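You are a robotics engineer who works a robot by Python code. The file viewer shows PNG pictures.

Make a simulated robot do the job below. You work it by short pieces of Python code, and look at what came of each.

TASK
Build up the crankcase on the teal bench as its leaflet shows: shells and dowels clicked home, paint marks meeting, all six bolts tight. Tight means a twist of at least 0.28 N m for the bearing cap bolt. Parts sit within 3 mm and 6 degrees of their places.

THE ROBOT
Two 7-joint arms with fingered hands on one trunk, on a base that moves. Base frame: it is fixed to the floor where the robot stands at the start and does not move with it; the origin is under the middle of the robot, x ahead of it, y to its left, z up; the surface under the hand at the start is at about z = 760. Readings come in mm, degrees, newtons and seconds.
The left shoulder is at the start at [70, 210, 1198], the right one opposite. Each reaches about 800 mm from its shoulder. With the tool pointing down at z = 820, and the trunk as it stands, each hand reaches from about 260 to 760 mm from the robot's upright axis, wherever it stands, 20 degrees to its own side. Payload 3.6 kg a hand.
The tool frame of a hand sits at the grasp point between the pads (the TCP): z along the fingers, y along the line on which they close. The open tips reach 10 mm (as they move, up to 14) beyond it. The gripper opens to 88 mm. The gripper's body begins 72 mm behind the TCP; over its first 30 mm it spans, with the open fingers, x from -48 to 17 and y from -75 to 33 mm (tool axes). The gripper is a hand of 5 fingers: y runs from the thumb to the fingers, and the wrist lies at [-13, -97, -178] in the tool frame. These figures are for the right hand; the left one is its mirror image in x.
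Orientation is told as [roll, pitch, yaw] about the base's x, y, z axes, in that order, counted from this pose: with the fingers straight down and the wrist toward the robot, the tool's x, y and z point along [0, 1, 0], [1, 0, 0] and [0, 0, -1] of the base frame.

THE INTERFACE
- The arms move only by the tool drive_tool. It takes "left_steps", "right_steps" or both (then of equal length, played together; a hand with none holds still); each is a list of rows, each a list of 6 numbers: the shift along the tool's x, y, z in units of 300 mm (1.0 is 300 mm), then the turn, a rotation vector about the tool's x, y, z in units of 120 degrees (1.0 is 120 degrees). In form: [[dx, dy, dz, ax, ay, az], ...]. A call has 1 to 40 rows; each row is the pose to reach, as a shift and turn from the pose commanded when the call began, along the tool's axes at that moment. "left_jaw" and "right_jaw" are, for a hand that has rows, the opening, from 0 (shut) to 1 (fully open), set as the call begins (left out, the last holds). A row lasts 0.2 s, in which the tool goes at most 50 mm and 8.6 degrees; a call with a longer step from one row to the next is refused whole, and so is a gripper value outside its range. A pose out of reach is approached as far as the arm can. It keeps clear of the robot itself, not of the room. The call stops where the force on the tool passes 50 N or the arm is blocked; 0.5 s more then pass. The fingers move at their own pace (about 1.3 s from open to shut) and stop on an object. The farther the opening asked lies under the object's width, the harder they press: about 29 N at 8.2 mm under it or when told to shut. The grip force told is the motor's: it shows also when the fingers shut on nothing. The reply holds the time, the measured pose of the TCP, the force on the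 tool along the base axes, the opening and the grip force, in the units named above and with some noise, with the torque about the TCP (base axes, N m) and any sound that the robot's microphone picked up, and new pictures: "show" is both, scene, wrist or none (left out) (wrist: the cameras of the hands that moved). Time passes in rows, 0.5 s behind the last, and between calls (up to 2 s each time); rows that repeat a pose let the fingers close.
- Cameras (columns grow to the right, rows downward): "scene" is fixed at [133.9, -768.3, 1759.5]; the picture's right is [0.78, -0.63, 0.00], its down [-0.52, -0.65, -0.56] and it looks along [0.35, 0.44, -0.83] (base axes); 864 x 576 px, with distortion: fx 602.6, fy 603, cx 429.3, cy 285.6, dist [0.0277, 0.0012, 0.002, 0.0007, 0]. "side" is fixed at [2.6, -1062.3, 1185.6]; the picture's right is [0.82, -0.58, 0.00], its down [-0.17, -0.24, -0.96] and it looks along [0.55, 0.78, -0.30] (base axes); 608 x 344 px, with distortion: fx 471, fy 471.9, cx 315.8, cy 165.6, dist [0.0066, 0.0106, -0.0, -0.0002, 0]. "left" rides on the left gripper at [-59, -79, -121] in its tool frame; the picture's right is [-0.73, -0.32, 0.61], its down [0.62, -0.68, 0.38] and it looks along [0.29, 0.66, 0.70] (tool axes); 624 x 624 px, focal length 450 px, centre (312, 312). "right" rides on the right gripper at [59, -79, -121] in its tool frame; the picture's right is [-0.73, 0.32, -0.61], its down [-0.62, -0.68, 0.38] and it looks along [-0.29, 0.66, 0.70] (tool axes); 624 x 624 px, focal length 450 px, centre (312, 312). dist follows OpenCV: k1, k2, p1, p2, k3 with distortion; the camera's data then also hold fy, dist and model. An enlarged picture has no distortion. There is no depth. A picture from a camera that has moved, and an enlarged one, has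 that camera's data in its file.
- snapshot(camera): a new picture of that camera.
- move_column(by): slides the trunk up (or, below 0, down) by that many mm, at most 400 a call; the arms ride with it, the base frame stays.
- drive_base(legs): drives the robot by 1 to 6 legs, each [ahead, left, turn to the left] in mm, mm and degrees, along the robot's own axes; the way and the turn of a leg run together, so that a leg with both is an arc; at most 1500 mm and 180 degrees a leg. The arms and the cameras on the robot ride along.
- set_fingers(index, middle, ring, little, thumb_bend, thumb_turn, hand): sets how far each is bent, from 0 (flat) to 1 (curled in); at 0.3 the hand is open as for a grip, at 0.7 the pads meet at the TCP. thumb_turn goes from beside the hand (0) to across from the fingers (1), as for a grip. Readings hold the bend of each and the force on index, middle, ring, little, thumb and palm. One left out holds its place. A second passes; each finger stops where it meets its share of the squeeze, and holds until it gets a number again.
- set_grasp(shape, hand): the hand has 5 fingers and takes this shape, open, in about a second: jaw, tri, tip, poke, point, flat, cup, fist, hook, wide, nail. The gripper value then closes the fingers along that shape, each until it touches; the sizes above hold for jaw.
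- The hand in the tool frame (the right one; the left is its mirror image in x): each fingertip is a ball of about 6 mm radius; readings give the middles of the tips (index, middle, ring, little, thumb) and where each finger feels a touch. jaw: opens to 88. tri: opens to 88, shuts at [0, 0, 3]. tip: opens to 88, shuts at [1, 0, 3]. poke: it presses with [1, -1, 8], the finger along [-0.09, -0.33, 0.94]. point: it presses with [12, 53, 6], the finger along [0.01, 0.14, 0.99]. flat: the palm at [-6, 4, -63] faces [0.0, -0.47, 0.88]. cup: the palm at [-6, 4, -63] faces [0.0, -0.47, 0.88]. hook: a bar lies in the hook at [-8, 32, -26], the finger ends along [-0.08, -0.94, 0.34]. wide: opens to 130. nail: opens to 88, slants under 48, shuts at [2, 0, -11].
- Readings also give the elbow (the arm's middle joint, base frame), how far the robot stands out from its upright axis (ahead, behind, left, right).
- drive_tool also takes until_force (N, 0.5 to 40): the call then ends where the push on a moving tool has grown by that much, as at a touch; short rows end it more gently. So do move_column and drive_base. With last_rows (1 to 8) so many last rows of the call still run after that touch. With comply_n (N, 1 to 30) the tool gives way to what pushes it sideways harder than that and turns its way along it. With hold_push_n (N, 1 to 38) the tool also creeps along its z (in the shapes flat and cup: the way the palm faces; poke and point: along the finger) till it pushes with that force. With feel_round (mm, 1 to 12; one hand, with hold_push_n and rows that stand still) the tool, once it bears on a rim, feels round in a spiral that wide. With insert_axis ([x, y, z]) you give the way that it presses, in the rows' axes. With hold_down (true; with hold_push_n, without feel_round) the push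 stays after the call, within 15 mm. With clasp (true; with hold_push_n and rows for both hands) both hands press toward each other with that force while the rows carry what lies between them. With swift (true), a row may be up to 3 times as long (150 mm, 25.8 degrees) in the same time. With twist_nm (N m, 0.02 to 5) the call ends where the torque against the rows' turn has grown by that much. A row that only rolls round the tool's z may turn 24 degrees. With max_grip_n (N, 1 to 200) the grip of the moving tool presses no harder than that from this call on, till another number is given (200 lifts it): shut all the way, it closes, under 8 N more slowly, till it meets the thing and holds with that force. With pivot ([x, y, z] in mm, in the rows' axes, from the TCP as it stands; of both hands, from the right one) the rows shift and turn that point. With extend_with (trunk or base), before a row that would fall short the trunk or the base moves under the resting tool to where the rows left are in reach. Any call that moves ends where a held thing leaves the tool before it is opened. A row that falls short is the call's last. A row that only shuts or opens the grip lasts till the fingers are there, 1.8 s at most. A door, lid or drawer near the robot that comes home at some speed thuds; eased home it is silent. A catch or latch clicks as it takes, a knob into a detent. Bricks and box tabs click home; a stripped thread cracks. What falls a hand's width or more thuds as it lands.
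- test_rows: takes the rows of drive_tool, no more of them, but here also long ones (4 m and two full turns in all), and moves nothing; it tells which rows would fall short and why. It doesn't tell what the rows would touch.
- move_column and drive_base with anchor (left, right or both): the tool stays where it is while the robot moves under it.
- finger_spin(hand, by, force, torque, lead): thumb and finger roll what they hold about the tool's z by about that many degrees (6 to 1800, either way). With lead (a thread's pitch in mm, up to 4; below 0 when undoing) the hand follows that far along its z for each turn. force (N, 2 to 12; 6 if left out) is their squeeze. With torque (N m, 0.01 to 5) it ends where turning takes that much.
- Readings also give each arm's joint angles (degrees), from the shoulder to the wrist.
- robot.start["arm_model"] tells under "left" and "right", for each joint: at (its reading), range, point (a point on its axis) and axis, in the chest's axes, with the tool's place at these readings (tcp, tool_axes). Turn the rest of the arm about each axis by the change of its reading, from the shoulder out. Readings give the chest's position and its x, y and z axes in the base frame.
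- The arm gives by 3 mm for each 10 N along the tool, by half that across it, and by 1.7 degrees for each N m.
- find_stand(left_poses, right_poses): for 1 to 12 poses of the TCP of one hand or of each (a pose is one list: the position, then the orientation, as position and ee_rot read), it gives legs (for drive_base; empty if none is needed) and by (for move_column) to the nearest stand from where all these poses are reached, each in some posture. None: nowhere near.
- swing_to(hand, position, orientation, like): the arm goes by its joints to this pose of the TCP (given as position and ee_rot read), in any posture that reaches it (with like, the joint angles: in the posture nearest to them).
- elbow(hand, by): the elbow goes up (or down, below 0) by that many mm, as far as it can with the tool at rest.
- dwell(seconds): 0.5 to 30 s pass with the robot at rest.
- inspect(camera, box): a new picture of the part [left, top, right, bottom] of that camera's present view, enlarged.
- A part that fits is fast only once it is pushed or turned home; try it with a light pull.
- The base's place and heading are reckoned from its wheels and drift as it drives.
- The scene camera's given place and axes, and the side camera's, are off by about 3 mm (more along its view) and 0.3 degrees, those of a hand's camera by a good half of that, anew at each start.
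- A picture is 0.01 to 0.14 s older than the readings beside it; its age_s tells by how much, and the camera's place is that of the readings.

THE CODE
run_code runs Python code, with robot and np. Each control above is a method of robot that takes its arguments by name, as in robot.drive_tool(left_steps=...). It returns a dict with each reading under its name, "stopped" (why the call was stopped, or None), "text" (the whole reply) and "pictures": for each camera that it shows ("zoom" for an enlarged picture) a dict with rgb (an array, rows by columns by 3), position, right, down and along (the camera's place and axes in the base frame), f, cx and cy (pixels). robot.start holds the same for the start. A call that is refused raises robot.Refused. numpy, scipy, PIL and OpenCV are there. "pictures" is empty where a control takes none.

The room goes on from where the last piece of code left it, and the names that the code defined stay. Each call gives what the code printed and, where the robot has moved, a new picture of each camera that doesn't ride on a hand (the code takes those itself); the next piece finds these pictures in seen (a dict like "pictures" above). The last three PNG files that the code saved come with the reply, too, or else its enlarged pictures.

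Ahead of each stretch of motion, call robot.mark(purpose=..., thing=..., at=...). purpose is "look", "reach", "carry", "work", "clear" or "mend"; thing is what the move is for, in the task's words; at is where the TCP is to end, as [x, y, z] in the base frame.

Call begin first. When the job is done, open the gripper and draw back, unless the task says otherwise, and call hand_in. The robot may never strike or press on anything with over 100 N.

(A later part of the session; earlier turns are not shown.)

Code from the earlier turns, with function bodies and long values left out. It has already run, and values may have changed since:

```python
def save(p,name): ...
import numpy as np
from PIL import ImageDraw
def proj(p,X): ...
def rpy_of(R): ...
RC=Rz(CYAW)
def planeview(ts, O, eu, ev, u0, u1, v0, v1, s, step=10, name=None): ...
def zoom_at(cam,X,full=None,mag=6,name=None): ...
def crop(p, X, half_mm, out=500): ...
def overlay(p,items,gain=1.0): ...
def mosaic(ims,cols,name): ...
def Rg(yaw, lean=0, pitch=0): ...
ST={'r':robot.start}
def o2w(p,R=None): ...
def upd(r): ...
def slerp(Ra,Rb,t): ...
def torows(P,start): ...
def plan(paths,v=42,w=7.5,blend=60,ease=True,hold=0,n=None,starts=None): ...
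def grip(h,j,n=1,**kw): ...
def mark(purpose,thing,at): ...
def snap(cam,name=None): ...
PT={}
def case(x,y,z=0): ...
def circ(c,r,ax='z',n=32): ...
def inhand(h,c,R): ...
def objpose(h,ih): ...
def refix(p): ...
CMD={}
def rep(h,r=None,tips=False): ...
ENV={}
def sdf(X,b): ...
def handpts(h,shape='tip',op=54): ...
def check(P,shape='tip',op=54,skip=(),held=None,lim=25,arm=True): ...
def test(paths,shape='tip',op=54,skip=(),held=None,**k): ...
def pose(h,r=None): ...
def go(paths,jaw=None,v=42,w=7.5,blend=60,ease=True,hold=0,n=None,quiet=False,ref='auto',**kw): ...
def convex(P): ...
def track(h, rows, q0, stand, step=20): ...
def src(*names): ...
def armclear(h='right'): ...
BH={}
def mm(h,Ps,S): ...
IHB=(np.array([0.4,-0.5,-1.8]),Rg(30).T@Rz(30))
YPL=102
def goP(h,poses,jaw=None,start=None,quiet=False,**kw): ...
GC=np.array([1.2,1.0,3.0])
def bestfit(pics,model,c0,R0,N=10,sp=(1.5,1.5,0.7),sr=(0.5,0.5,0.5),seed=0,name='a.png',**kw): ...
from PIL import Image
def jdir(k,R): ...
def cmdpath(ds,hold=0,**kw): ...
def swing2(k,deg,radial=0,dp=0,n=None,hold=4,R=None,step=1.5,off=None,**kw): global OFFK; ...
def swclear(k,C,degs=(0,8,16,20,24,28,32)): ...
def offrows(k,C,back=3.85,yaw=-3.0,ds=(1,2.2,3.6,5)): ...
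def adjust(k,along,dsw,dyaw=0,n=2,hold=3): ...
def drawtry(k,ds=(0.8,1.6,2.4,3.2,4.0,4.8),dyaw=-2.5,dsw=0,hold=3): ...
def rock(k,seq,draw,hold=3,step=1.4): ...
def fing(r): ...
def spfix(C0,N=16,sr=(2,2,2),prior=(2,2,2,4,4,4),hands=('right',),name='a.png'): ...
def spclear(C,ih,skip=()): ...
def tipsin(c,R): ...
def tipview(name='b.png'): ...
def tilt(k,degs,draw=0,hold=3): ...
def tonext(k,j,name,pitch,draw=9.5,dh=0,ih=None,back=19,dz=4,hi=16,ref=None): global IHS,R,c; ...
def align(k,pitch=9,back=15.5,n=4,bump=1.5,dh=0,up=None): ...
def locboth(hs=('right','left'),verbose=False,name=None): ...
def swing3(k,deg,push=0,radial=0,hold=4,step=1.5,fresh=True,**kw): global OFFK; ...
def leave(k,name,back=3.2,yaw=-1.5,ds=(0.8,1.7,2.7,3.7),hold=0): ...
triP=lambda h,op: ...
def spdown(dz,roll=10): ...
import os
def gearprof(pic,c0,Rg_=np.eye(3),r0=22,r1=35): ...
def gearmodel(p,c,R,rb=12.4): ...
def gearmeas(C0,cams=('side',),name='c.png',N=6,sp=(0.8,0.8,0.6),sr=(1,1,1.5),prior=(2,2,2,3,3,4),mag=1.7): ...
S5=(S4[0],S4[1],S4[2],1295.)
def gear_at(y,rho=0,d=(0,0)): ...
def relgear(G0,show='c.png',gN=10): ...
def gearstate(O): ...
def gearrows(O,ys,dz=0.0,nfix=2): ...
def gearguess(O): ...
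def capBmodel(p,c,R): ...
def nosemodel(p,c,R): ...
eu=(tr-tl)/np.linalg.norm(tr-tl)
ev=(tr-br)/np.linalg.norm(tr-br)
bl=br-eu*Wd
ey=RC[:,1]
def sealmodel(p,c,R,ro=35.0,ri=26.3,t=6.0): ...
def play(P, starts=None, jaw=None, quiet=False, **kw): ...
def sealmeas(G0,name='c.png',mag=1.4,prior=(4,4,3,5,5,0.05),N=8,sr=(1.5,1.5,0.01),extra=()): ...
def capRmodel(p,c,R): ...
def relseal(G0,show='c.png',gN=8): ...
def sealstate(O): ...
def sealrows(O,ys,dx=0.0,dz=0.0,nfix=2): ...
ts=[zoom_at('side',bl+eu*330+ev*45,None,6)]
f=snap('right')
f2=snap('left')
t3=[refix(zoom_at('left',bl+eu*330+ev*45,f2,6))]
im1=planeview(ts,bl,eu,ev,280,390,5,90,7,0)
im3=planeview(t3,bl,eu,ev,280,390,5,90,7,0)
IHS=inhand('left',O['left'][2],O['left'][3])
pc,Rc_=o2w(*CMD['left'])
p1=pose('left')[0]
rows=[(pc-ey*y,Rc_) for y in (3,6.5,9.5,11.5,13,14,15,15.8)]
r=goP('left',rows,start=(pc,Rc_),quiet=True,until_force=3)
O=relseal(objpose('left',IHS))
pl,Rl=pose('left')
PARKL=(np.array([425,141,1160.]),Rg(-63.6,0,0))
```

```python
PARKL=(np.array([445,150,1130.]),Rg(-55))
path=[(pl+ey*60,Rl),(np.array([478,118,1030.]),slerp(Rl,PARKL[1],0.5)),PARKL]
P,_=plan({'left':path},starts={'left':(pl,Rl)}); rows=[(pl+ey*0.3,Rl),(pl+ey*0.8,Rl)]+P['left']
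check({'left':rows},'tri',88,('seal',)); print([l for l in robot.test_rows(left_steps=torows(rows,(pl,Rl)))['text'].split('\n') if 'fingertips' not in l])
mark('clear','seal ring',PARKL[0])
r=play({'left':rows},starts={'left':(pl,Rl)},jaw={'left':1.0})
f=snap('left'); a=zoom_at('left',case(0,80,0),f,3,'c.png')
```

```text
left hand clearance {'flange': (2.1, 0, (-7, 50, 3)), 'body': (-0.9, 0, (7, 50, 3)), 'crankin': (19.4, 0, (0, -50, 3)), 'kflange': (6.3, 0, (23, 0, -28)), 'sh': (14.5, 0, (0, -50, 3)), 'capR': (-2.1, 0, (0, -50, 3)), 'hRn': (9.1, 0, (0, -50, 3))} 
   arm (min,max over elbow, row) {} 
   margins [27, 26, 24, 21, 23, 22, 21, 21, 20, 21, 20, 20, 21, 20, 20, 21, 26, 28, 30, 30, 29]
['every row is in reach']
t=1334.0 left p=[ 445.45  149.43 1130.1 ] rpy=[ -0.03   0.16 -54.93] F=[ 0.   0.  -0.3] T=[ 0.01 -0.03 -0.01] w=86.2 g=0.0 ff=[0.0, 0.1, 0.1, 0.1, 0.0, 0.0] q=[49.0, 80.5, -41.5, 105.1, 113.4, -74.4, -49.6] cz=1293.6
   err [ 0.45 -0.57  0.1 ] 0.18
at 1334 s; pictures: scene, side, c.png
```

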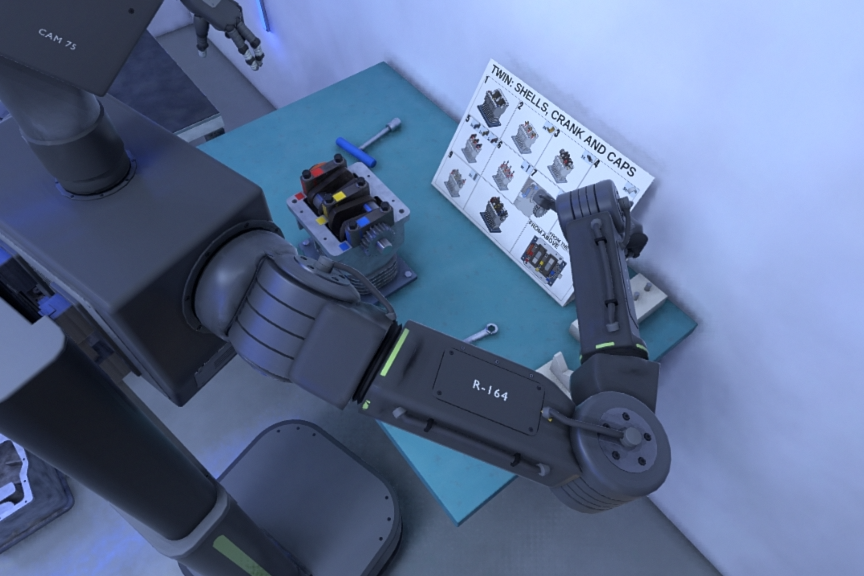

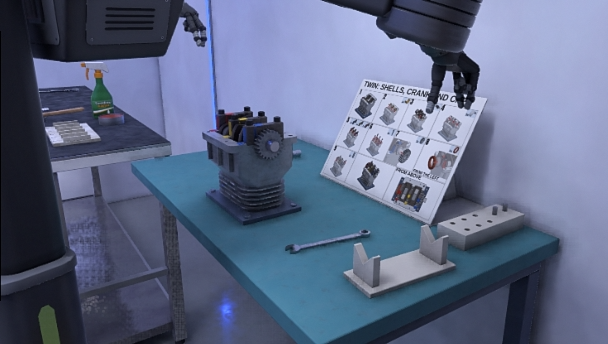

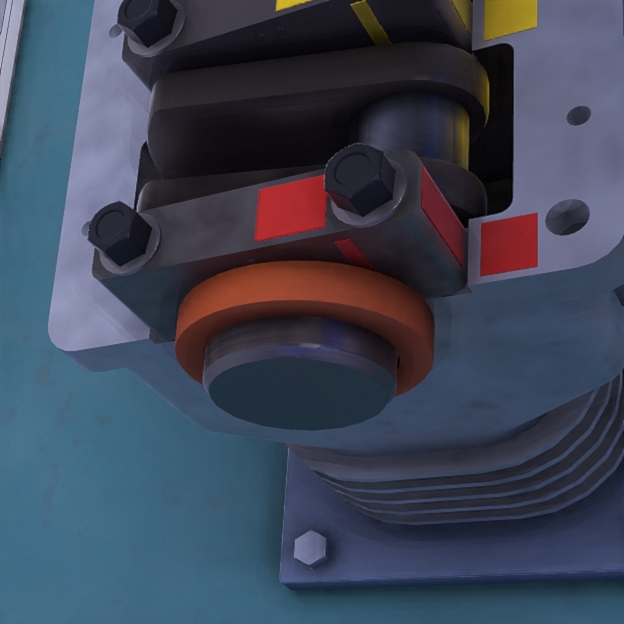

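```python
f=snap('right'); a=zoom_at('right',np.array([865,-521.5,800.]),f,6)
ts=[zoom_at('side',bl+eu*u+ev*v,None,6) for u,v in((185,45),(55,45))]
im1=planeview(ts,bl,eu,ev,140,225,5,92,8,0); im2=planeview(ts,bl,eu,ev,20,108,5,92,8,0)
mosaic([Image.fromarray(a['rgb']),im1,im2],3,'c.png')
print(ST['r']['right_elbow'] if 'right_elbow' in ST['r'] else [k for k in ST['r'] if 'elbow' in k]); print([l for l in ST['r']['text'].split('\n') if 'stands' in l or 'elbow' in l or 'chest' in l])
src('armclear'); print(GC, YPL, IHB)
```

```text
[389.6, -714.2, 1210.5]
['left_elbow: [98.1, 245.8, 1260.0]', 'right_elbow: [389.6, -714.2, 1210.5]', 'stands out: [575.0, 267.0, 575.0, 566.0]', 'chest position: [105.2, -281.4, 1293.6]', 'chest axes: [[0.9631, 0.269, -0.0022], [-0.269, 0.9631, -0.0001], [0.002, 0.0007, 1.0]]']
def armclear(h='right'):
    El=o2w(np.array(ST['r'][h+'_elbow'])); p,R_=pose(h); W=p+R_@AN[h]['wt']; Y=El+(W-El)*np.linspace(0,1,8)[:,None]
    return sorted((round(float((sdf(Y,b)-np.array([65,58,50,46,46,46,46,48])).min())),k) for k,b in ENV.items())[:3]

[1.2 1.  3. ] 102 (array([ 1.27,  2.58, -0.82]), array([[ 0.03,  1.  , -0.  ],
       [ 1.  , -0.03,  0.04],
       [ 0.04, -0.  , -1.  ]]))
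at 1334 s; pictures: none, as the robot has not moved
```

View /tmp/c.png

```text
The path /tmp/c.png does not exist. Please provide a valid path.
```

```python
print(os.getcwd()); mosaic([Image.fromarray(a['rgb']),im1,im2],3,'d.png'); Image.open('d.png').resize((1584,522)).save('d.png')
```

```text
/workdir/runs/start0
at 1334 s; pictures: d.png
```

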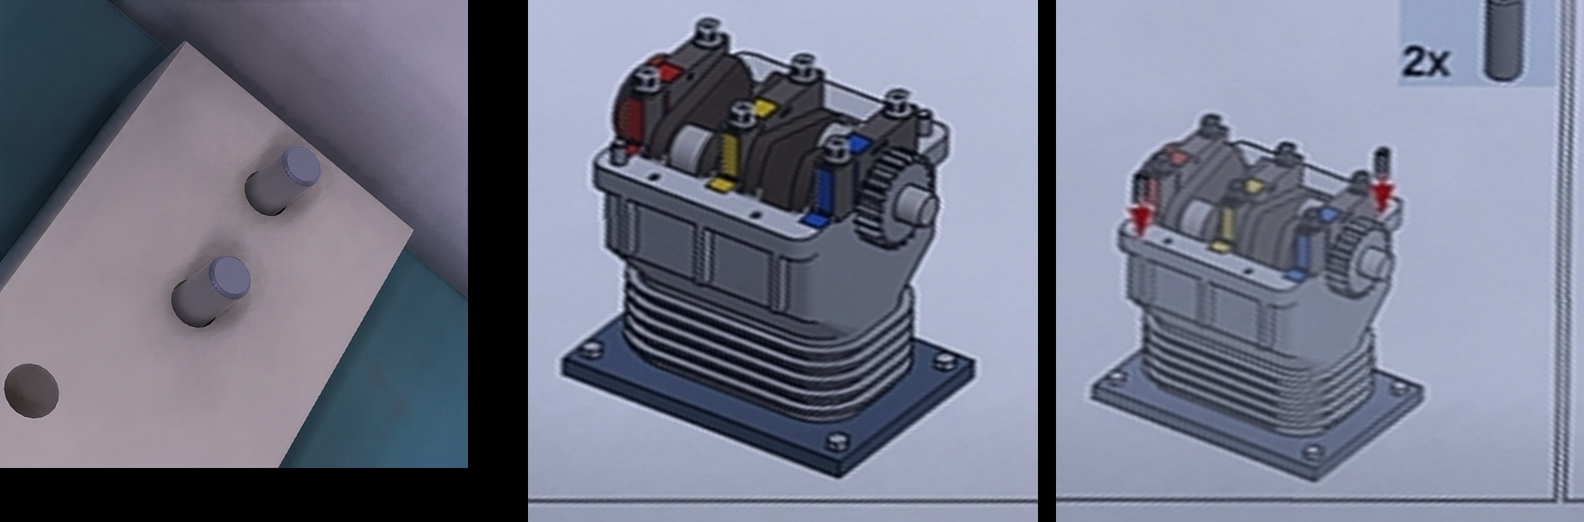

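```python
S6=(S5[0],S5[1],S5[2],1136.)
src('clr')
def clr2(h,p,R,shape,op,skip=()):
    S=handpts(h,shape,op); X=p+S[:,:3]@R.T; o=[]
    for k,b in ENV.items():
        if k in skip: continue
        d=sdf(X,b)-S[:,3]; j=d.argmin(); o.append((round(float(d[j]),1),k,tuple(int(a) for a in S[j,:3])))
    return sorted(o)[:2]
for k in('Dn','Df'):
    for yaw in (15,30,45,60,75,90,105,120,135):
        for lean in (0,):
            p=PT[k]+[0,0,12]; R_=Rg(yaw,lean)
            print(k,yaw,lean,round(mm('right',[(p,R_),(p+[0,0,60],R_)],S6)),clr2('right',p,R_,'tip',20,('flange','body')))
print(ST['r']['right_fingertips'])
```

```text
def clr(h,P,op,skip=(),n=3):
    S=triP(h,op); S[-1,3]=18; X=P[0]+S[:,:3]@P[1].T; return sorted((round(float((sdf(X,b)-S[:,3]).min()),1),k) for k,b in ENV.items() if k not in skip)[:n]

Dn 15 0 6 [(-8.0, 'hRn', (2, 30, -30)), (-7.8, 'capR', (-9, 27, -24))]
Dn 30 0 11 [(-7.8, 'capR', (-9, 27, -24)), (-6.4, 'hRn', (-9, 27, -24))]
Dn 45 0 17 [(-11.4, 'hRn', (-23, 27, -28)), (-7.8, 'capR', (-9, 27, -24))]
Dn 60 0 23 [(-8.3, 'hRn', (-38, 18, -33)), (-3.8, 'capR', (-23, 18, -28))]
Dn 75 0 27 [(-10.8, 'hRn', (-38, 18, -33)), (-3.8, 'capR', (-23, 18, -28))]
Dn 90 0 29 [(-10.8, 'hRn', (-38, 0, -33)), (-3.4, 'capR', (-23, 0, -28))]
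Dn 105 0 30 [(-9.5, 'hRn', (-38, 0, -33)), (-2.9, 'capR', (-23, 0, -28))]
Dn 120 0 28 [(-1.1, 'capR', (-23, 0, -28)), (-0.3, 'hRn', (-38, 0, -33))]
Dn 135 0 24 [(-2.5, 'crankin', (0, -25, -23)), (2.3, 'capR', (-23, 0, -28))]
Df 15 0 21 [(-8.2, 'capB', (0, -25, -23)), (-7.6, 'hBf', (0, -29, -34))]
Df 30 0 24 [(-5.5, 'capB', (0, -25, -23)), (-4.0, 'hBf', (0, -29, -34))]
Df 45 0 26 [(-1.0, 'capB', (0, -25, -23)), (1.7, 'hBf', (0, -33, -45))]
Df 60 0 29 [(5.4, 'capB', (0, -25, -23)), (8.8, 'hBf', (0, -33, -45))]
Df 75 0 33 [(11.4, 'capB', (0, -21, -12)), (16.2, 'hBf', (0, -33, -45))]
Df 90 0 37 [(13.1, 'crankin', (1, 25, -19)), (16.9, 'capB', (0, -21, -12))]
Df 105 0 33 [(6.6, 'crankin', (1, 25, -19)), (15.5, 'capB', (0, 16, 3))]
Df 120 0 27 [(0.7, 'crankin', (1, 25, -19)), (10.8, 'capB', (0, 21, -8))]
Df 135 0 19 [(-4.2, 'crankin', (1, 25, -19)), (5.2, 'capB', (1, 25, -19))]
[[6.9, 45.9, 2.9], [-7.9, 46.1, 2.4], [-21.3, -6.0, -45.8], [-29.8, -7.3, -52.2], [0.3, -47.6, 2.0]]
at 1334 s; pictures: none, as the robot has not moved
```

```python
for lean in (-15,-20,-25,-30,15,25):
    for yaw in (75,90,105,120):
        p=PT['Dn']+[0,0,12]; R_=Rg(yaw,lean)
        print('Dn',yaw,lean,round(mm('right',[(p,R_),(p+[0,0,60],R_)],S6)),clr2('right',p,R_,'tip',20,('flange','body')))
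```

```text
Dn 75 -15 19 [(-2.0, 'hRn', (-38, 9, -33)), (3.1, 'capR', (-23, 18, -28))]
Dn 90 -15 25 [(-2.0, 'hRn', (-38, 0, -33)), (5.7, 'capR', (-23, 0, -28))]
Dn 105 -15 29 [(-1.8, 'hRn', (-38, 0, -33)), (6.1, 'capR', (-23, 0, -28))]
Dn 120 -15 31 [(0.0, 'hRn', (-38, 0, -33)), (5.0, 'crankin', (0, -21, -12))]
Dn 75 -20 16 [(0.3, 'hRn', (-38, 18, -33)), (5.8, 'capR', (-23, 18, -28))]
Dn 90 -20 23 [(1.5, 'hRn', (-38, 0, -33)), (8.7, 'capR', (-23, 0, -28))]
Dn 105 -20 28 [(2.0, 'hRn', (-38, 0, -33)), (9.1, 'capR', (-23, 0, -28))]
Dn 120 -20 31 [(3.6, 'hRn', (-38, 0, -33)), (5.3, 'crankin', (0, -16, 3))]
Dn 75 -25 14 [(3.2, 'hRn', (-38, 18, -33)), (8.5, 'capR', (-23, 18, -28))]
Dn 90 -25 21 [(5.4, 'hRn', (-38, 0, -33)), (11.7, 'capR', (-23, 0, -28))]
Dn 105 -25 27 [(5.9, 'hRn', (-38, 0, -33)), (8.9, 'crankin', (0, -16, 3))]
Dn 120 -25 32 [(5.1, 'crankin', (0, -16, 3)), (7.4, 'hRn', (-38, 0, -33))]
Dn 75 -30 11 [(6.7, 'hRn', (-38, 18, -33)), (11.3, 'capR', (-23, 18, -28))]
Dn 90 -30 18 [(9.5, 'hRn', (-38, 0, -33)), (12.9, 'crankin', (0, -16, 3))]
Dn 105 -30 26 [(8.7, 'crankin', (0, -16, 3)), (9.9, 'hRn', (-38, 0, -33))]
Dn 120 -30 29 [(4.9, 'crankin', (0, -16, 3)), (9.4, 'capR', (0, -16, 3))]
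Dn 75 15 33 [(-10.7, 'capR', (-23, 9, -28)), (-5.2, 'hRn', (-38, 9, -33))]
Dn 90 15 32 [(-10.7, 'capR', (-23, 0, -28)), (-5.5, 'hRn', (-38, 0, -33))]
Dn 105 15 28 [(-10.7, 'capR', (-23, 0, -28)), (-5.5, 'hRn', (-38, 0, -33))]
Dn 120 15 23 [(-7.5, 'capR', (-23, 0, -28)), (-4.5, 'seal', (-38, 0, -33))]
Dn 75 25 35 [(-16.9, 'capR', (-38, 18, -33)), (-11.7, 'crankin', (-38, 0, -33))]
Dn 90 25 32 [(-14.2, 'capR', (-38, 0, -33)), (-11.7, 'seal', (-38, 18, -33))]
Dn 105 25 27 [(-13.7, 'capR', (-23, 0, -28)), (-12.2, 'seal', (-38, 9, -33))]
Dn 120 25 18 [(-9.3, 'seal', (-38, 0, -33)), (-6.0, 'crankin', (0, -25, -23))]
at 1334 s; pictures: none, as the robot has not moved
```

```python
for zc in (1150,1125):
  S6=(S5[0],S5[1],S5[2],zc)
  for k in('D1','D2'):
    for lean in (0,-27):
        print(zc,k,lean,[(yaw,round(mm('right',[(BH[k]+[0,0,z],Rg(yaw,lean)) for z in(0,35)],S6)),clr2('right',BH[k],Rg(yaw,lean),'tip',24,('b'+k,'rack')+(('bD1',) if k=='D2' else ()))[0][:2]) for yaw in(-30,-15,0,15,30)])
```

```text
1150 D1 0 [(-30, 28, (6.6, 'bD2')), (-15, 36, (4.1, 'bD2')), (0, 41, (3.7, 'bD2')), (15, 45, (4.6, 'bD2')), (30, 39, (7.8, 'bD2'))]
1150 D1 -27 [(-30, -30, (-24.2, 'leaflet')), (-15, 21, (-11.3, 'leaflet')), (0, 27, (2.9, 'bD2')), (15, 35, (4.7, 'bD2')), (30, 43, (6.8, 'bD2'))]
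1150 D2 0 [(-30, 28, (-22.0, 'leaflet')), (-15, 34, (-1.4, 'leaflet')), (0, 32, (14.6, 'wall')), (15, 19, (10.2, 'wall')), (30, -30, (4.0, 'wall'))]
1150 D2 -27 [(-30, -30, (-38.6, 'leaflet')), (-15, -30, (-27.5, 'leaflet')), (0, 31, (-7.9, 'leaflet')), (15, 39, (9.7, 'leaflet')), (30, 46, (13.9, 'wall'))]
1125 D1 0 [(-30, 26, (6.6, 'bD2')), (-15, 34, (4.1, 'bD2')), (0, 39, (3.7, 'bD2')), (15, 43, (4.6, 'bD2')), (30, 41, (7.8, 'bD2'))]
1125 D1 -27 [(-30, 19, (-24.2, 'leaflet')), (-15, 19, (-11.3, 'leaflet')), (0, 25, (2.9, 'bD2')), (15, 33, (4.7, 'bD2')), (30, 41, (6.8, 'bD2'))]
1125 D2 0 [(-30, 29, (-22.0, 'leaflet')), (-15, 36, (-1.4, 'leaflet')), (0, 37, (14.6, 'wall')), (15, 28, (10.2, 'wall')), (30, -30, (4.0, 'wall'))]
1125 D2 -27 [(-30, -30, (-38.6, 'leaflet')), (-15, -30, (-27.5, 'leaflet')), (0, 30, (-7.9, 'leaflet')), (15, 37, (9.7, 'leaflet')), (30, 44, (13.9, 'wall'))]
at 1334 s; pictures: none, as the robot has not moved
```

```python
dz=-150
S6=(S5[0],S5[1],S5[2],1144.)
for h in('right','left'):
    p,R_=pose(h); print(h,clr2(h,p+[0,0,dz],R_,'tri',88))
YD=27
hov=np.r_[BH['D1'][:2]-(Rg(YD)@np.array([0.6,-0.2,0]))[:2],BH['D1'][2]+24]
mark('reach','first dowel',hov)
r=upd(robot.move_column(by=dz)); CMD.pop('right',None); CMD.pop('left',None); rep('right'); rep('left')
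r=upd(robot.set_grasp(shape='tip',hand='right')); print(armclear('right'))
path=[(hov+[-25,0,22],Rg(YD-4)),(hov,Rg(YD))]
P=test({'right':path},shape='tip',op=60,skip=())
```

```text
right [(57.5, 'v2', (0, -50, 3)), (79.4, 'leaflet', (7, 50, 3))]
left [(84.8, 'kflange', (-7, 50, 3)), (93.8, 'seal', (-7, 50, 3))]
t=1336.6 right p=[ 690.17 -504.9   887.05] rpy=[ 0.43  0.11 -0.2 ] F=[-0.4  0.   0. ] T=[ 0.01  0.   -0.05] w=82.9 g=0.0 ff=[0.0, 0.0, 0.0, 0.0, 0.0, 0.0] q=[37.0, 70.3, -42.6, 113.0, 44.9, -69.2, 55.1] cz=1145.7
t=1336.6 left p=[444.86 149.92 980.88] rpy=[ -0.01   0.25 -54.87] F=[ 0.3  0.8 -0.2] T=[ 0.03 -0.04 -0.02] w=86.2 g=0.0 ff=[0.0, 0.1, 0.0, 0.0, 0.0, 0.1] q=[49.4, 80.5, -42.2, 104.9, 113.5, -74.2, -49.8] cz=1145.7
[(197, 'v2'), (200, 'v1'), (243, 'leaflet')]
7 rows: ['every row is in reach']
right hand clearance {'bD2': (17.0, 6, (0, 36, 3))} 
   arm (min,max over elbow, row) {} 
   margins [29, 34, 39, 42, 45, 45, 44]
at 1339 s; pictures: scene, side
```

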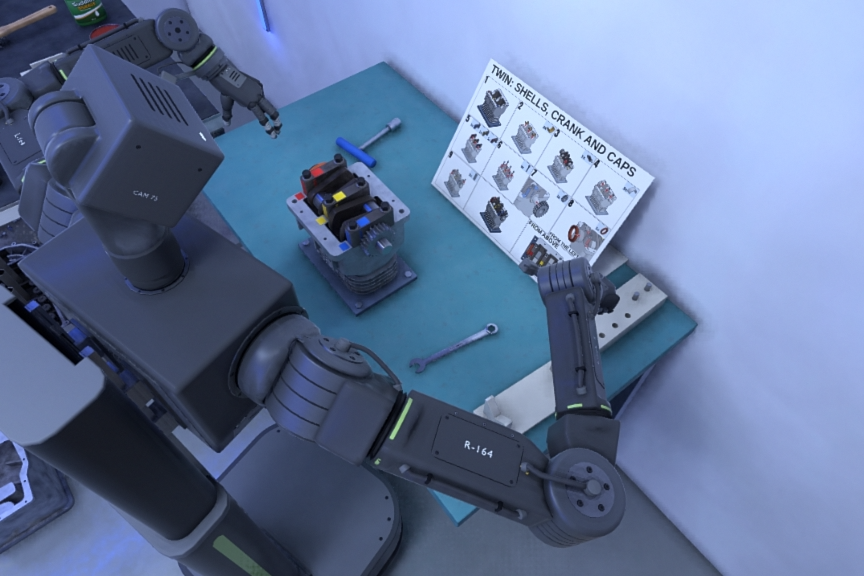

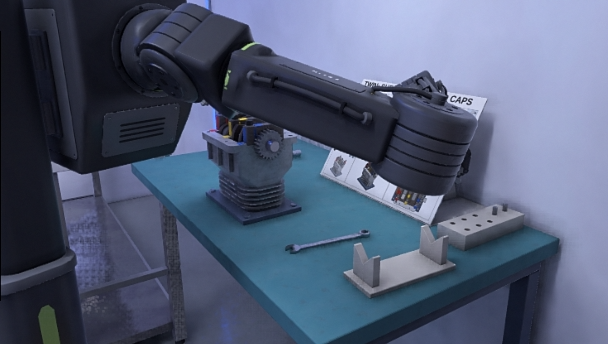

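```python
r=go({'right':path},jaw={'right':24/88},v=38); rep('right',tips=True)
DL=25.0
def dowelmodel(p,c,R,L=17.0):
    # origin at the top face's middle, z up
    cam=R.T@(p['position']-c); a=np.arctan2(cam[1],cam[0]); d=np.hypot(cam[0],cam[1]); b=np.arccos(5/d)
    ln=[circ([0,0,0],4.2),circ([0,0,-0.8],5.0)]+[np.array([[5.02*np.cos(a+s*b),5.02*np.sin(a+s*b),z] for z in(-0.8,-L)]) for s in(1,-1)]
    return ln,DSOL
DSOL=[convex(np.vstack([circ([0,0,-0.9],4.95,n=24),circ([0,0,-24],4.95,n=24),circ([0,0,-0.05],4.15,n=24)]))]
def lookdowel(k,name='c.png',mag=4):
    z=refix(zoom_at('right',BH[k]-[0,0,6],snap('right'),mag))
    c,R,s,n=bestfit([z],dowelmodel,BH[k],np.eye(3),N=16,sp=(2.2,2.2,0.0),sr=(0.01,0.01,0.01),prior=(4,4,0.15,0.1,0.1,0.05),hands=('right',),name=name)
    p,Rt=pose('right'); print(k,'seen',c,'d',c-BH[k],'score',round(s,2),n,'in tool',Rt.T@(c-p)); return c,z
cD,z=lookdowel('D1')
b=zoom_at('side',BH['D1']+[0,0,15],None,6,'b.png')
```

```text
t=1343.0 right p=[ 849.29 -521.81  834.09] rpy=[-0.2   0.01 26.93] F=[-0.5  0.  -0.1] T=[0.02 0.   0.  ] w=24.2 g=0.1 ff=[0.1, 0.0, 0.0, 0.1, 0.0, 0.0] q=[56.3, 43.2, -44.2, 49.4, 70.0, -53.8, -19.7] cz=1146.6
   err [ 1.32 -0.18  0.69] 0.21 meas-cmd [ 1.8  -0.22  0.94] 0.28 rows 7
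t=1343.0 right p=[ 849.29 -521.81  834.09] rpy=[-0.2   0.01 26.93] F=[-0.5  0.  -0.1] T=[0.02 0.   0.  ] w=24.2 g=0.1 ff=[0.1, 0.0, 0.0, 0.1, 0.0, 0.0] q=[56.3, 43.2, -44.2, 49.4, 70.0, -53.8, -19.7] cz=1146.6
  tips [[0.3, 18.3, 3.3], [-7.2, -2.7, -38.8], [-21.1, -6.5, -47.1], [-29.8, -7.3, -52.2], [-0.3, -18.4, 1.6]] bend [0.59, 0.93, 0.95, 0.96, 0.59, 1.0]
scores [0.73, 0.73, 0.73, 0.72, 0.72, 0.72]
D1 seen [ 849.7  -522.16  809.4 ] d [ 2.19 -0.97  0.  ] score 0.72 [(70, 87)] in tool [-0.41  0.22 24.69]
at 1343 s; pictures: scene, side, c.png, b.png
```

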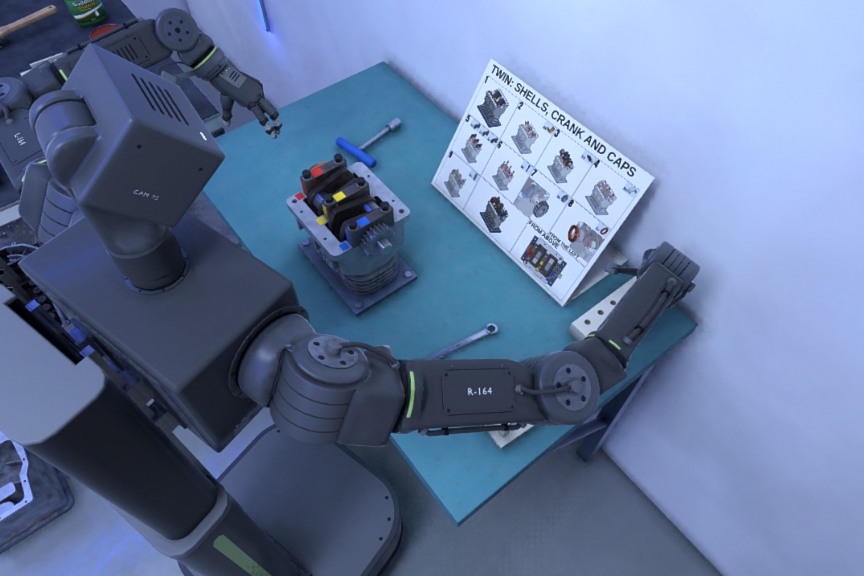

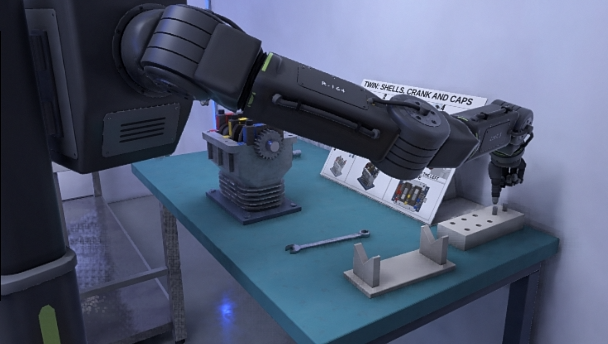

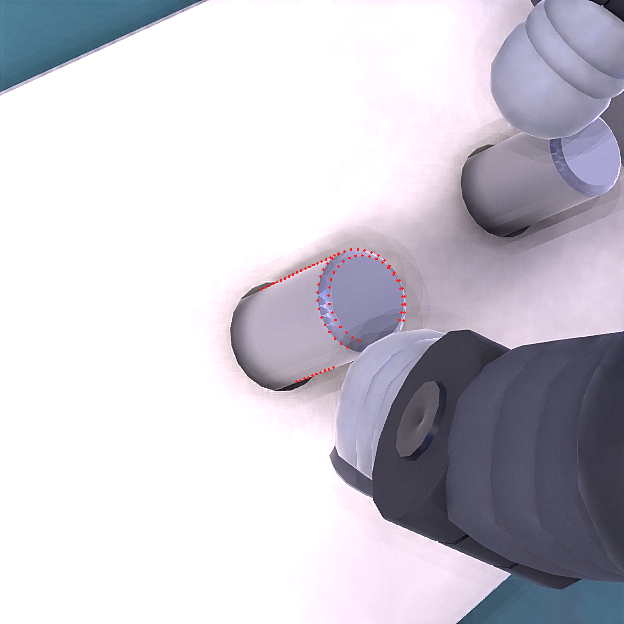

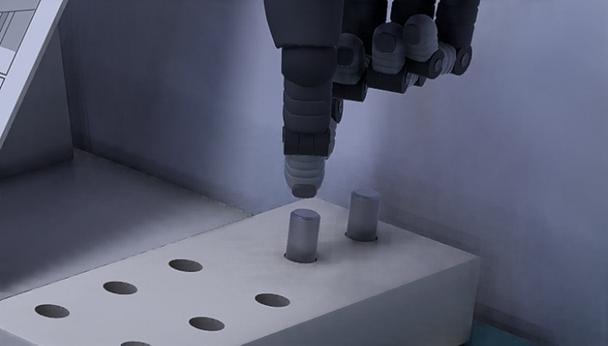

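```python
p,Rt=pose('right'); T=np.array(ST['r']['right_fingertips']); th=p+Rt@T[4]; ix=p+Rt@T[0]
q=crop(b,BH['D1']+[0,0,10],32,800)
im=Image.fromarray(np.clip(q['rgb']*1.5,0,255).astype(np.uint8)); d=ImageDraw.Draw(im)
for X,rr,col in((th,6.3,(255,0,0)),(ix,6.3,(0,255,0))):
    u,v=proj(q,X)[0]; k=q['f']/((X-q['position'])@q['along']); d.ellipse([u-rr*k,v-rr*k,u+rr*k,v+rr*k],outline=col)
d.line([tuple(x) for x in proj(q,cD+circ([0,0,0],4.2))],fill=(255,255,0)); d.line([tuple(x) for x in proj(q,cD+circ([0,0,-16.9],5.5))],fill=(255,255,0))
im.save('c.png'); print(k)
# depth from the hand camera with the hole rim in the model
def dowelrack(p,c,R):
    ln,S=dowelmodel(p,c,R,15); return ln+[circ([0,0,-16.9],5.6),circ([35.1,-0.8,0],4.2),circ([35.1,-0.8,-16.9],5.6)],S
z2=refix(zoom_at('right',BH['D1']+[0,0,-10],snap('right'),1.8))
for dx in(-44.6,):
    pass
save(z2,'b.png')
```

```text
12.342640977481985
at 1343 s; pictures: c.png, b.png
```

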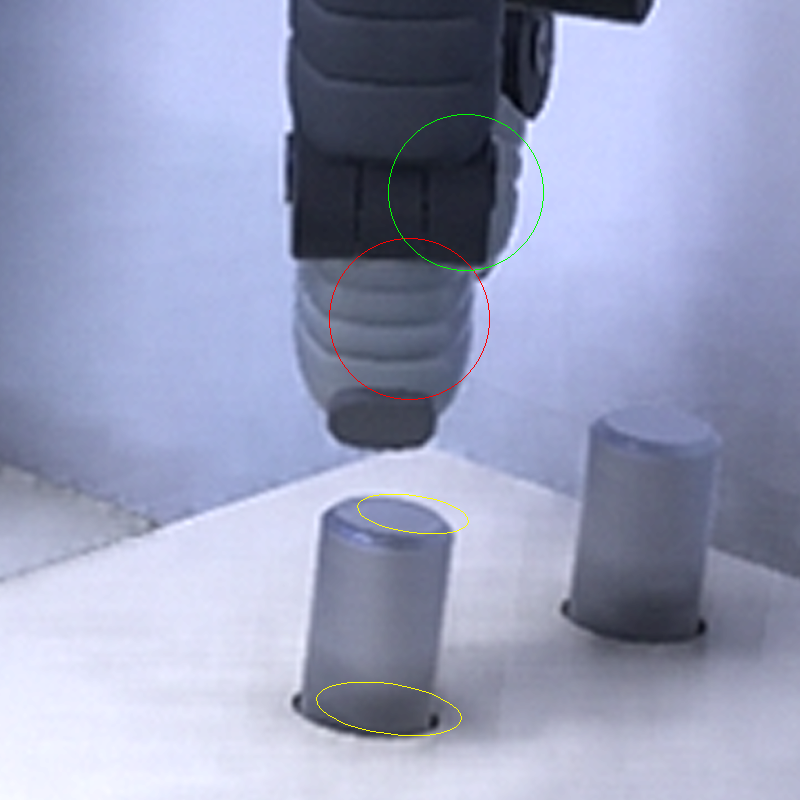

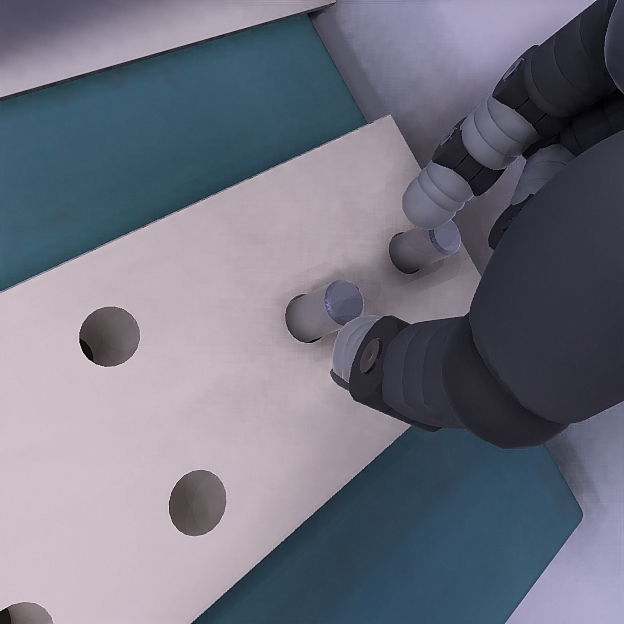

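```python
pc,Rc_=o2w(*CMD['right']); p,Rt=pose('right'); Rk=Rg(YD)
tgt=cD-Rk@np.array([0.7,0.5,-1.0]); d=tgt-p; print(d)
mark('reach','first dowel',tgt)
rows=[(p+d*[min(1,2*s),min(1,2*s),s],Rk) for s in (0.25,0.6,0.87,1.0)]
r=goP('right',rows,until_force=3); 
z=refix(zoom_at('right',cD-[0,0,6],snap('right'),3.5)); save(z,'c.png')
b=zoom_at('side',BH['D1']+[0,0,5],None,6); q=crop(b,BH['D1']+[0,0,0],32,600); Image.fromarray(np.clip(q['rgb']*1.5,0,255).astype(np.uint8)).save('b.png')
p,Rt=pose('right'); print(Rt.T@(cD-p))
```

```text
[  0.29  -1.2  -25.69]
t=1344.7 right p=[ 848.7  -523.09  808.18] rpy=[ 0.16  0.22 26.96] F=[-1.2  0.6  0.4] T=[ 0.01  0.01 -0.03] w=24.2 g=0.1 ff=[0.1, 0.0, 0.0, 0.0, 0.0, 0.0] q=[55.1, 41.1, -43.6, 45.2, 70.9, -51.5, -23.0] cz=1146.6
[ 0.39  1.31 -1.22]
at 1345 s; pictures: scene, side, c.png, b.png
```

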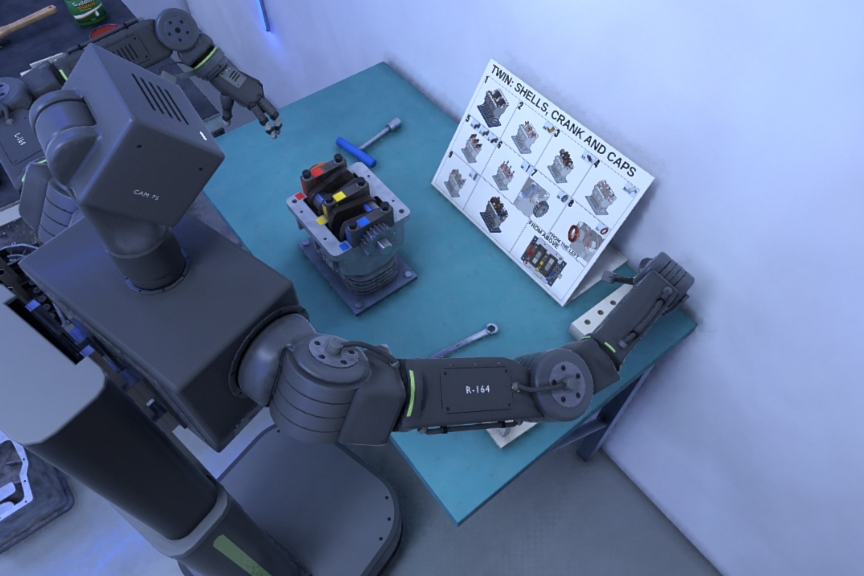

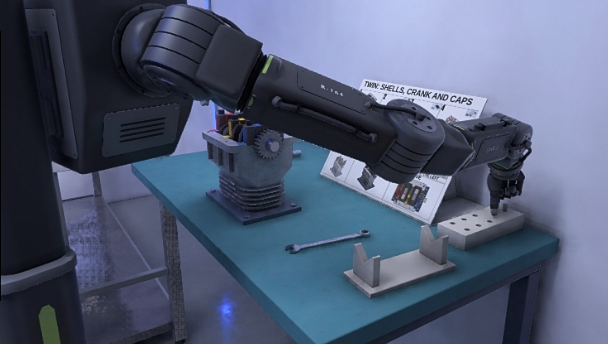

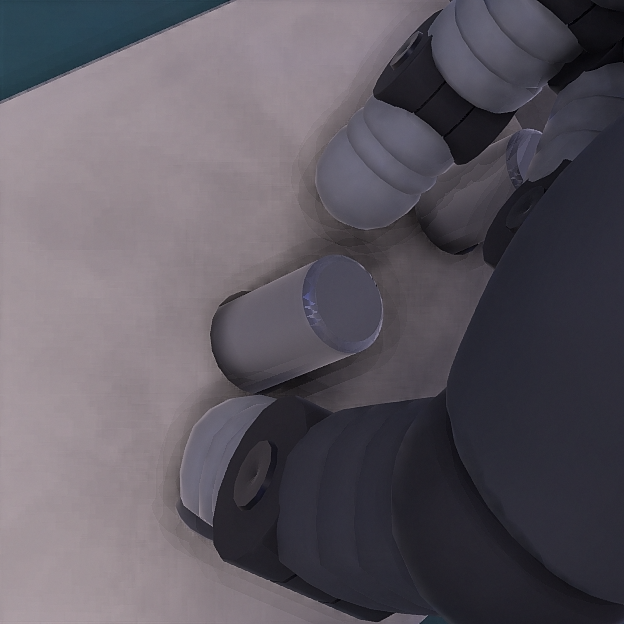

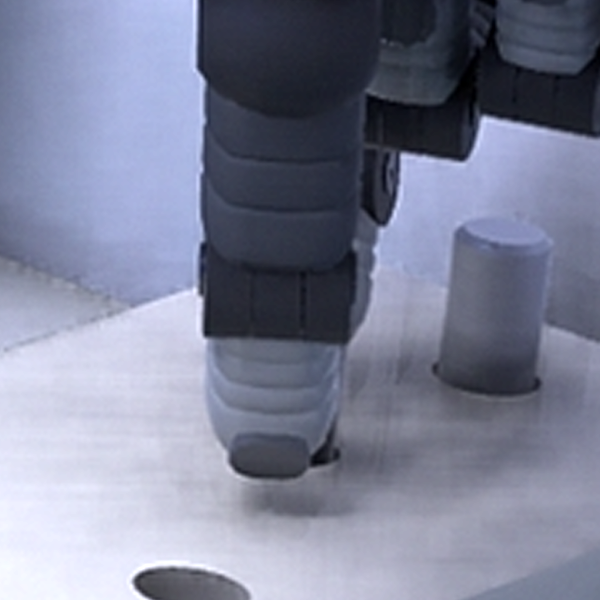

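```python
r=grip('right',0.0,n=1,max_grip_n=10)
if r['right_finger_force']<7:
    r=grip('right',0.0,n=2)
print([l for l in r['text'].split('\n') if 'touch' in l])
mark('carry','first dowel to its hole in the case',PT['Df']+[0,0,28])
r=cmdpath([[0,0,z] for z in (3,8,15,24,34)]); rep('right',tips=True)
def dowelfull(p,c,R):
    ln,S=dowelmodel(p,c,R,DL-0.8); return ln+[circ([0,0,-DL+0.8],5.0),circ([0,0,-DL],4.2)],DSOL
p,Rt=pose('right'); c0=p+Rt@np.array([1,1.5,-1.2])
z=refix(zoom_at('right',c0-[0,0,12],snap('right'),3.5)); b=zoom_at('side',c0-[0,0,12],None,6); q=crop(b,c0-[0,0,15],32,624)
mosaic([z['rgb'],np.clip(q['rgb']*1.5,0,255).astype(np.uint8)],2,'c.png')
```

```text
t=1346.6 right p=[ 848.71 -522.99  808.16] rpy=[ 0.15  0.21 26.96] F=[ 0.3  0.  -0.2] T=[0.02 0.01 0.02] w=5.1 g=9.3 ff=[8.3, 0.0, 0.1, 0.0, 8.6, 0.0] q=[55.0, 41.1, -43.6, 45.2, 70.9, -51.5, -23.0] cz=1146.6
  tips [[3.6, 6.8, 3.7], [-6.5, -3.6, -45.9], [-21.1, -5.2, -52.2], [-29.9, -6.9, -56.6], [-0.6, -9.0, 1.3]] bend [0.68, 0.98, 0.99, 1.0, 0.67, 1.0]
['right_touch: [[1.7, 4.7, 2.9], -, -, -, [-1.2, -4.8, 1.8]]']
t=1348.1 right p=[ 848.14 -522.15  842.3 ] rpy=[ 0.15  0.26 26.95] F=[-0.6  0.4 -0.5] T=[0.   0.   0.04] w=5.1 g=9.9 ff=[8.8, 0.0, 0.0, 0.0, 8.7, 0.0] q=[56.4, 43.8, -43.4, 50.9, 69.6, -55.4, -18.7] cz=1146.6
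  tips [[3.6, 6.8, 3.7], [-6.9, -3.1, -49.7], [-21.6, -4.9, -54.7], [-31.3, -5.7, -59.0], [2.0, -9.0, 2.1]] bend [0.68, 1.0, 1.0, 1.0, 0.67, 1.0]
at 1348 s; pictures: scene, side, c.png
```

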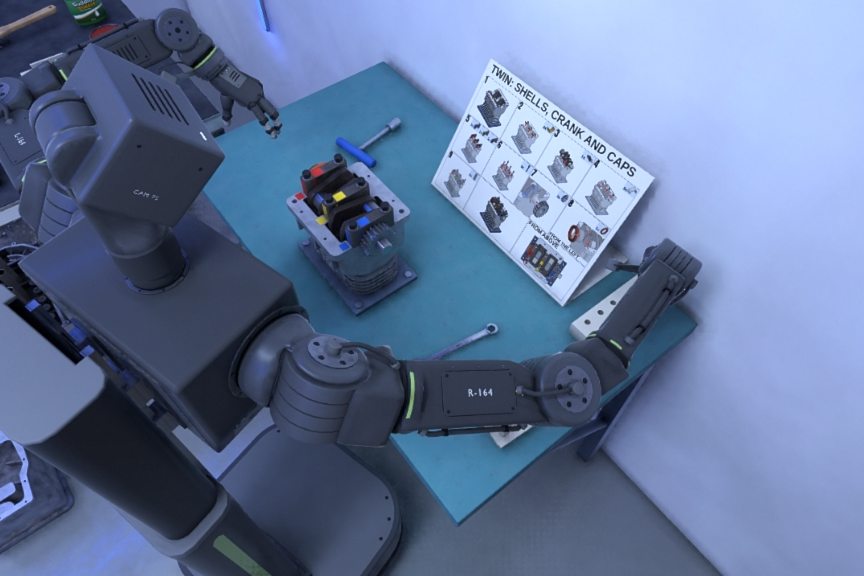

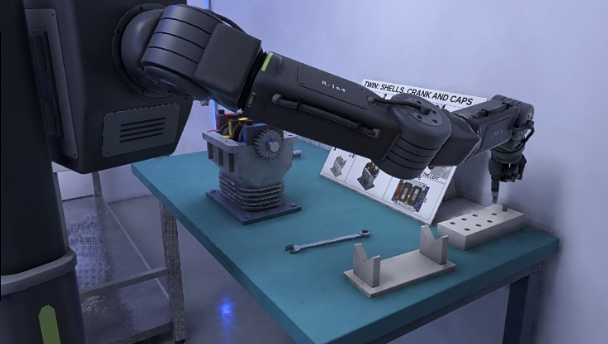

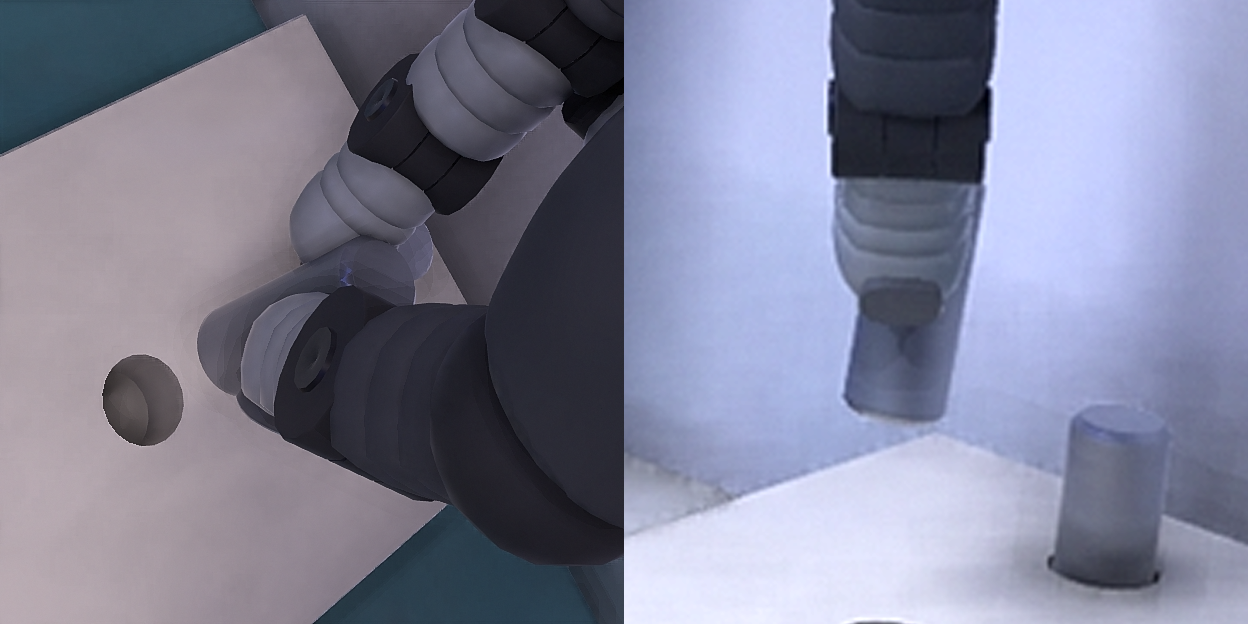

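```python
for DL in (22,24,25,26):
    c,R,s,n=bestfit([z],dowelfull,c0,np.eye(3),N=10,sp=(1,1,1),sr=(2,2,0.01),prior=(2,2,1.5,4,4,0.05),hands=(),piv=(0,0,-4),name='e%d.png'%DL,gain=2.2)
    print(DL,round(s,2),n,(Rt.T@(c-p)).round(2),np.degrees(Rt.T@R[:,2]).round(1)[:2])
mosaic([Image.open('e%d.png'%k) for k in (22,24,25,26)],2,'c.png')
for k in (22,24,25,26): os.remove('e%d.png'%k)
```

```text
scores [0.43, 0.43, 0.42, 0.41, 0.37, 0.36]
22 0.43 [(67, 146)] [ 1.18  2.11 -1.19] [-1.5  4.6]
scores [0.54, 0.54, 0.54, 0.54, 0.42, 0.42]
24 0.54 [(87, 152)] [ 1.45  1.76 -1.97] [-4.   8.7]
scores [0.56, 0.56, 0.56, 0.55, 0.55, 0.55]
25 0.54 [(96, 167)] [ 1.25  2.05 -1.5 ] [-3.1  7.2]
scores [0.54, 0.54, 0.54, 0.54, 0.53, 0.53]
26 0.52 [(94, 172)] [ 1.19  2.08 -1.27] [-1.9  5.1]
at 1348 s; pictures: c.png
```

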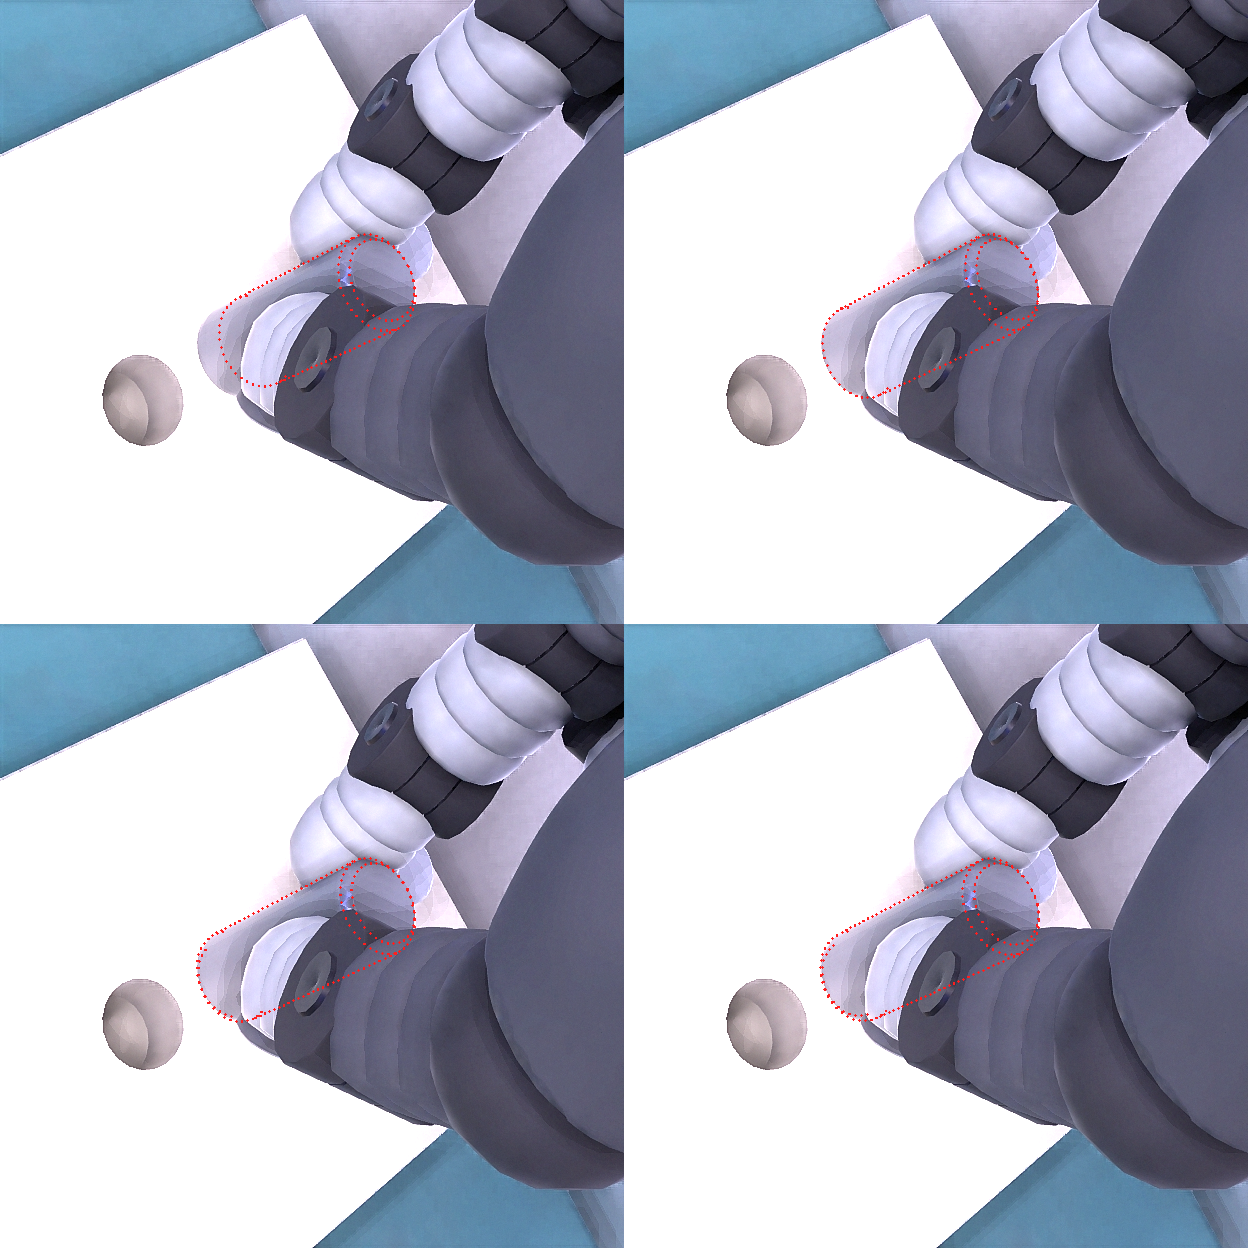

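```python
q2=dict(b); q2['position']=b['position']+b['right']*2.1
for DL in (24,26,27,28):
    c,R,s,n=bestfit([z,q2],dowelfull,c0,np.eye(3),N=10,sp=(1,1,1),sr=(2,2,0.01),prior=(2,2,0.7,5,5,0.05),hands=(),piv=(0,0,-4),name='e%d.png'%DL,gain=1.6)
    print(DL,round(s,2),n,(Rt.T@(c-p)).round(2),np.degrees(Rt.T@R[:,2]).round(1)[:2])
    if DL==26: IHD=inhand('right',c,R)
    im=overlay(crop(q2,c0-[0,0,15],22,400),[(dowelfull(q2,c,R)[0],c,R)],1.5); im.save('e%d.png'%DL)
mosaic([Image.open('e%d.png'%k) for k in (24,26,27,28)],4,'c.png')
for k in (24,26,27,28): os.remove('e%d.png'%k)
```

```text
scores [0.41, 0.39, 0.38, 0.38, 0.38, 0.38]
24 0.41 [(54, 152), (71, 144)] [0.81 2.86 0.28] [-2.7  7.6]
scores [0.48, 0.48, 0.47, 0.47, 0.47, 0.42]
26 0.48 [(94, 172), (79, 178)] [ 1.05  2.28 -1.28] [-1.9  5.4]
scores [0.46, 0.44, 0.43, 0.4, 0.4, 0.36]
27 0.45 [(100, 177), (71, 192)] [ 1.1   2.27 -1.12] [-1.3  4.1]
scores [0.38, 0.37, 0.37, 0.37, 0.37, 0.37]
28 0.38 [(88, 181), (60, 199)] [ 1.25  1.86 -1.62] [-0.7  2.5]
at 1348 s; pictures: c.png
```

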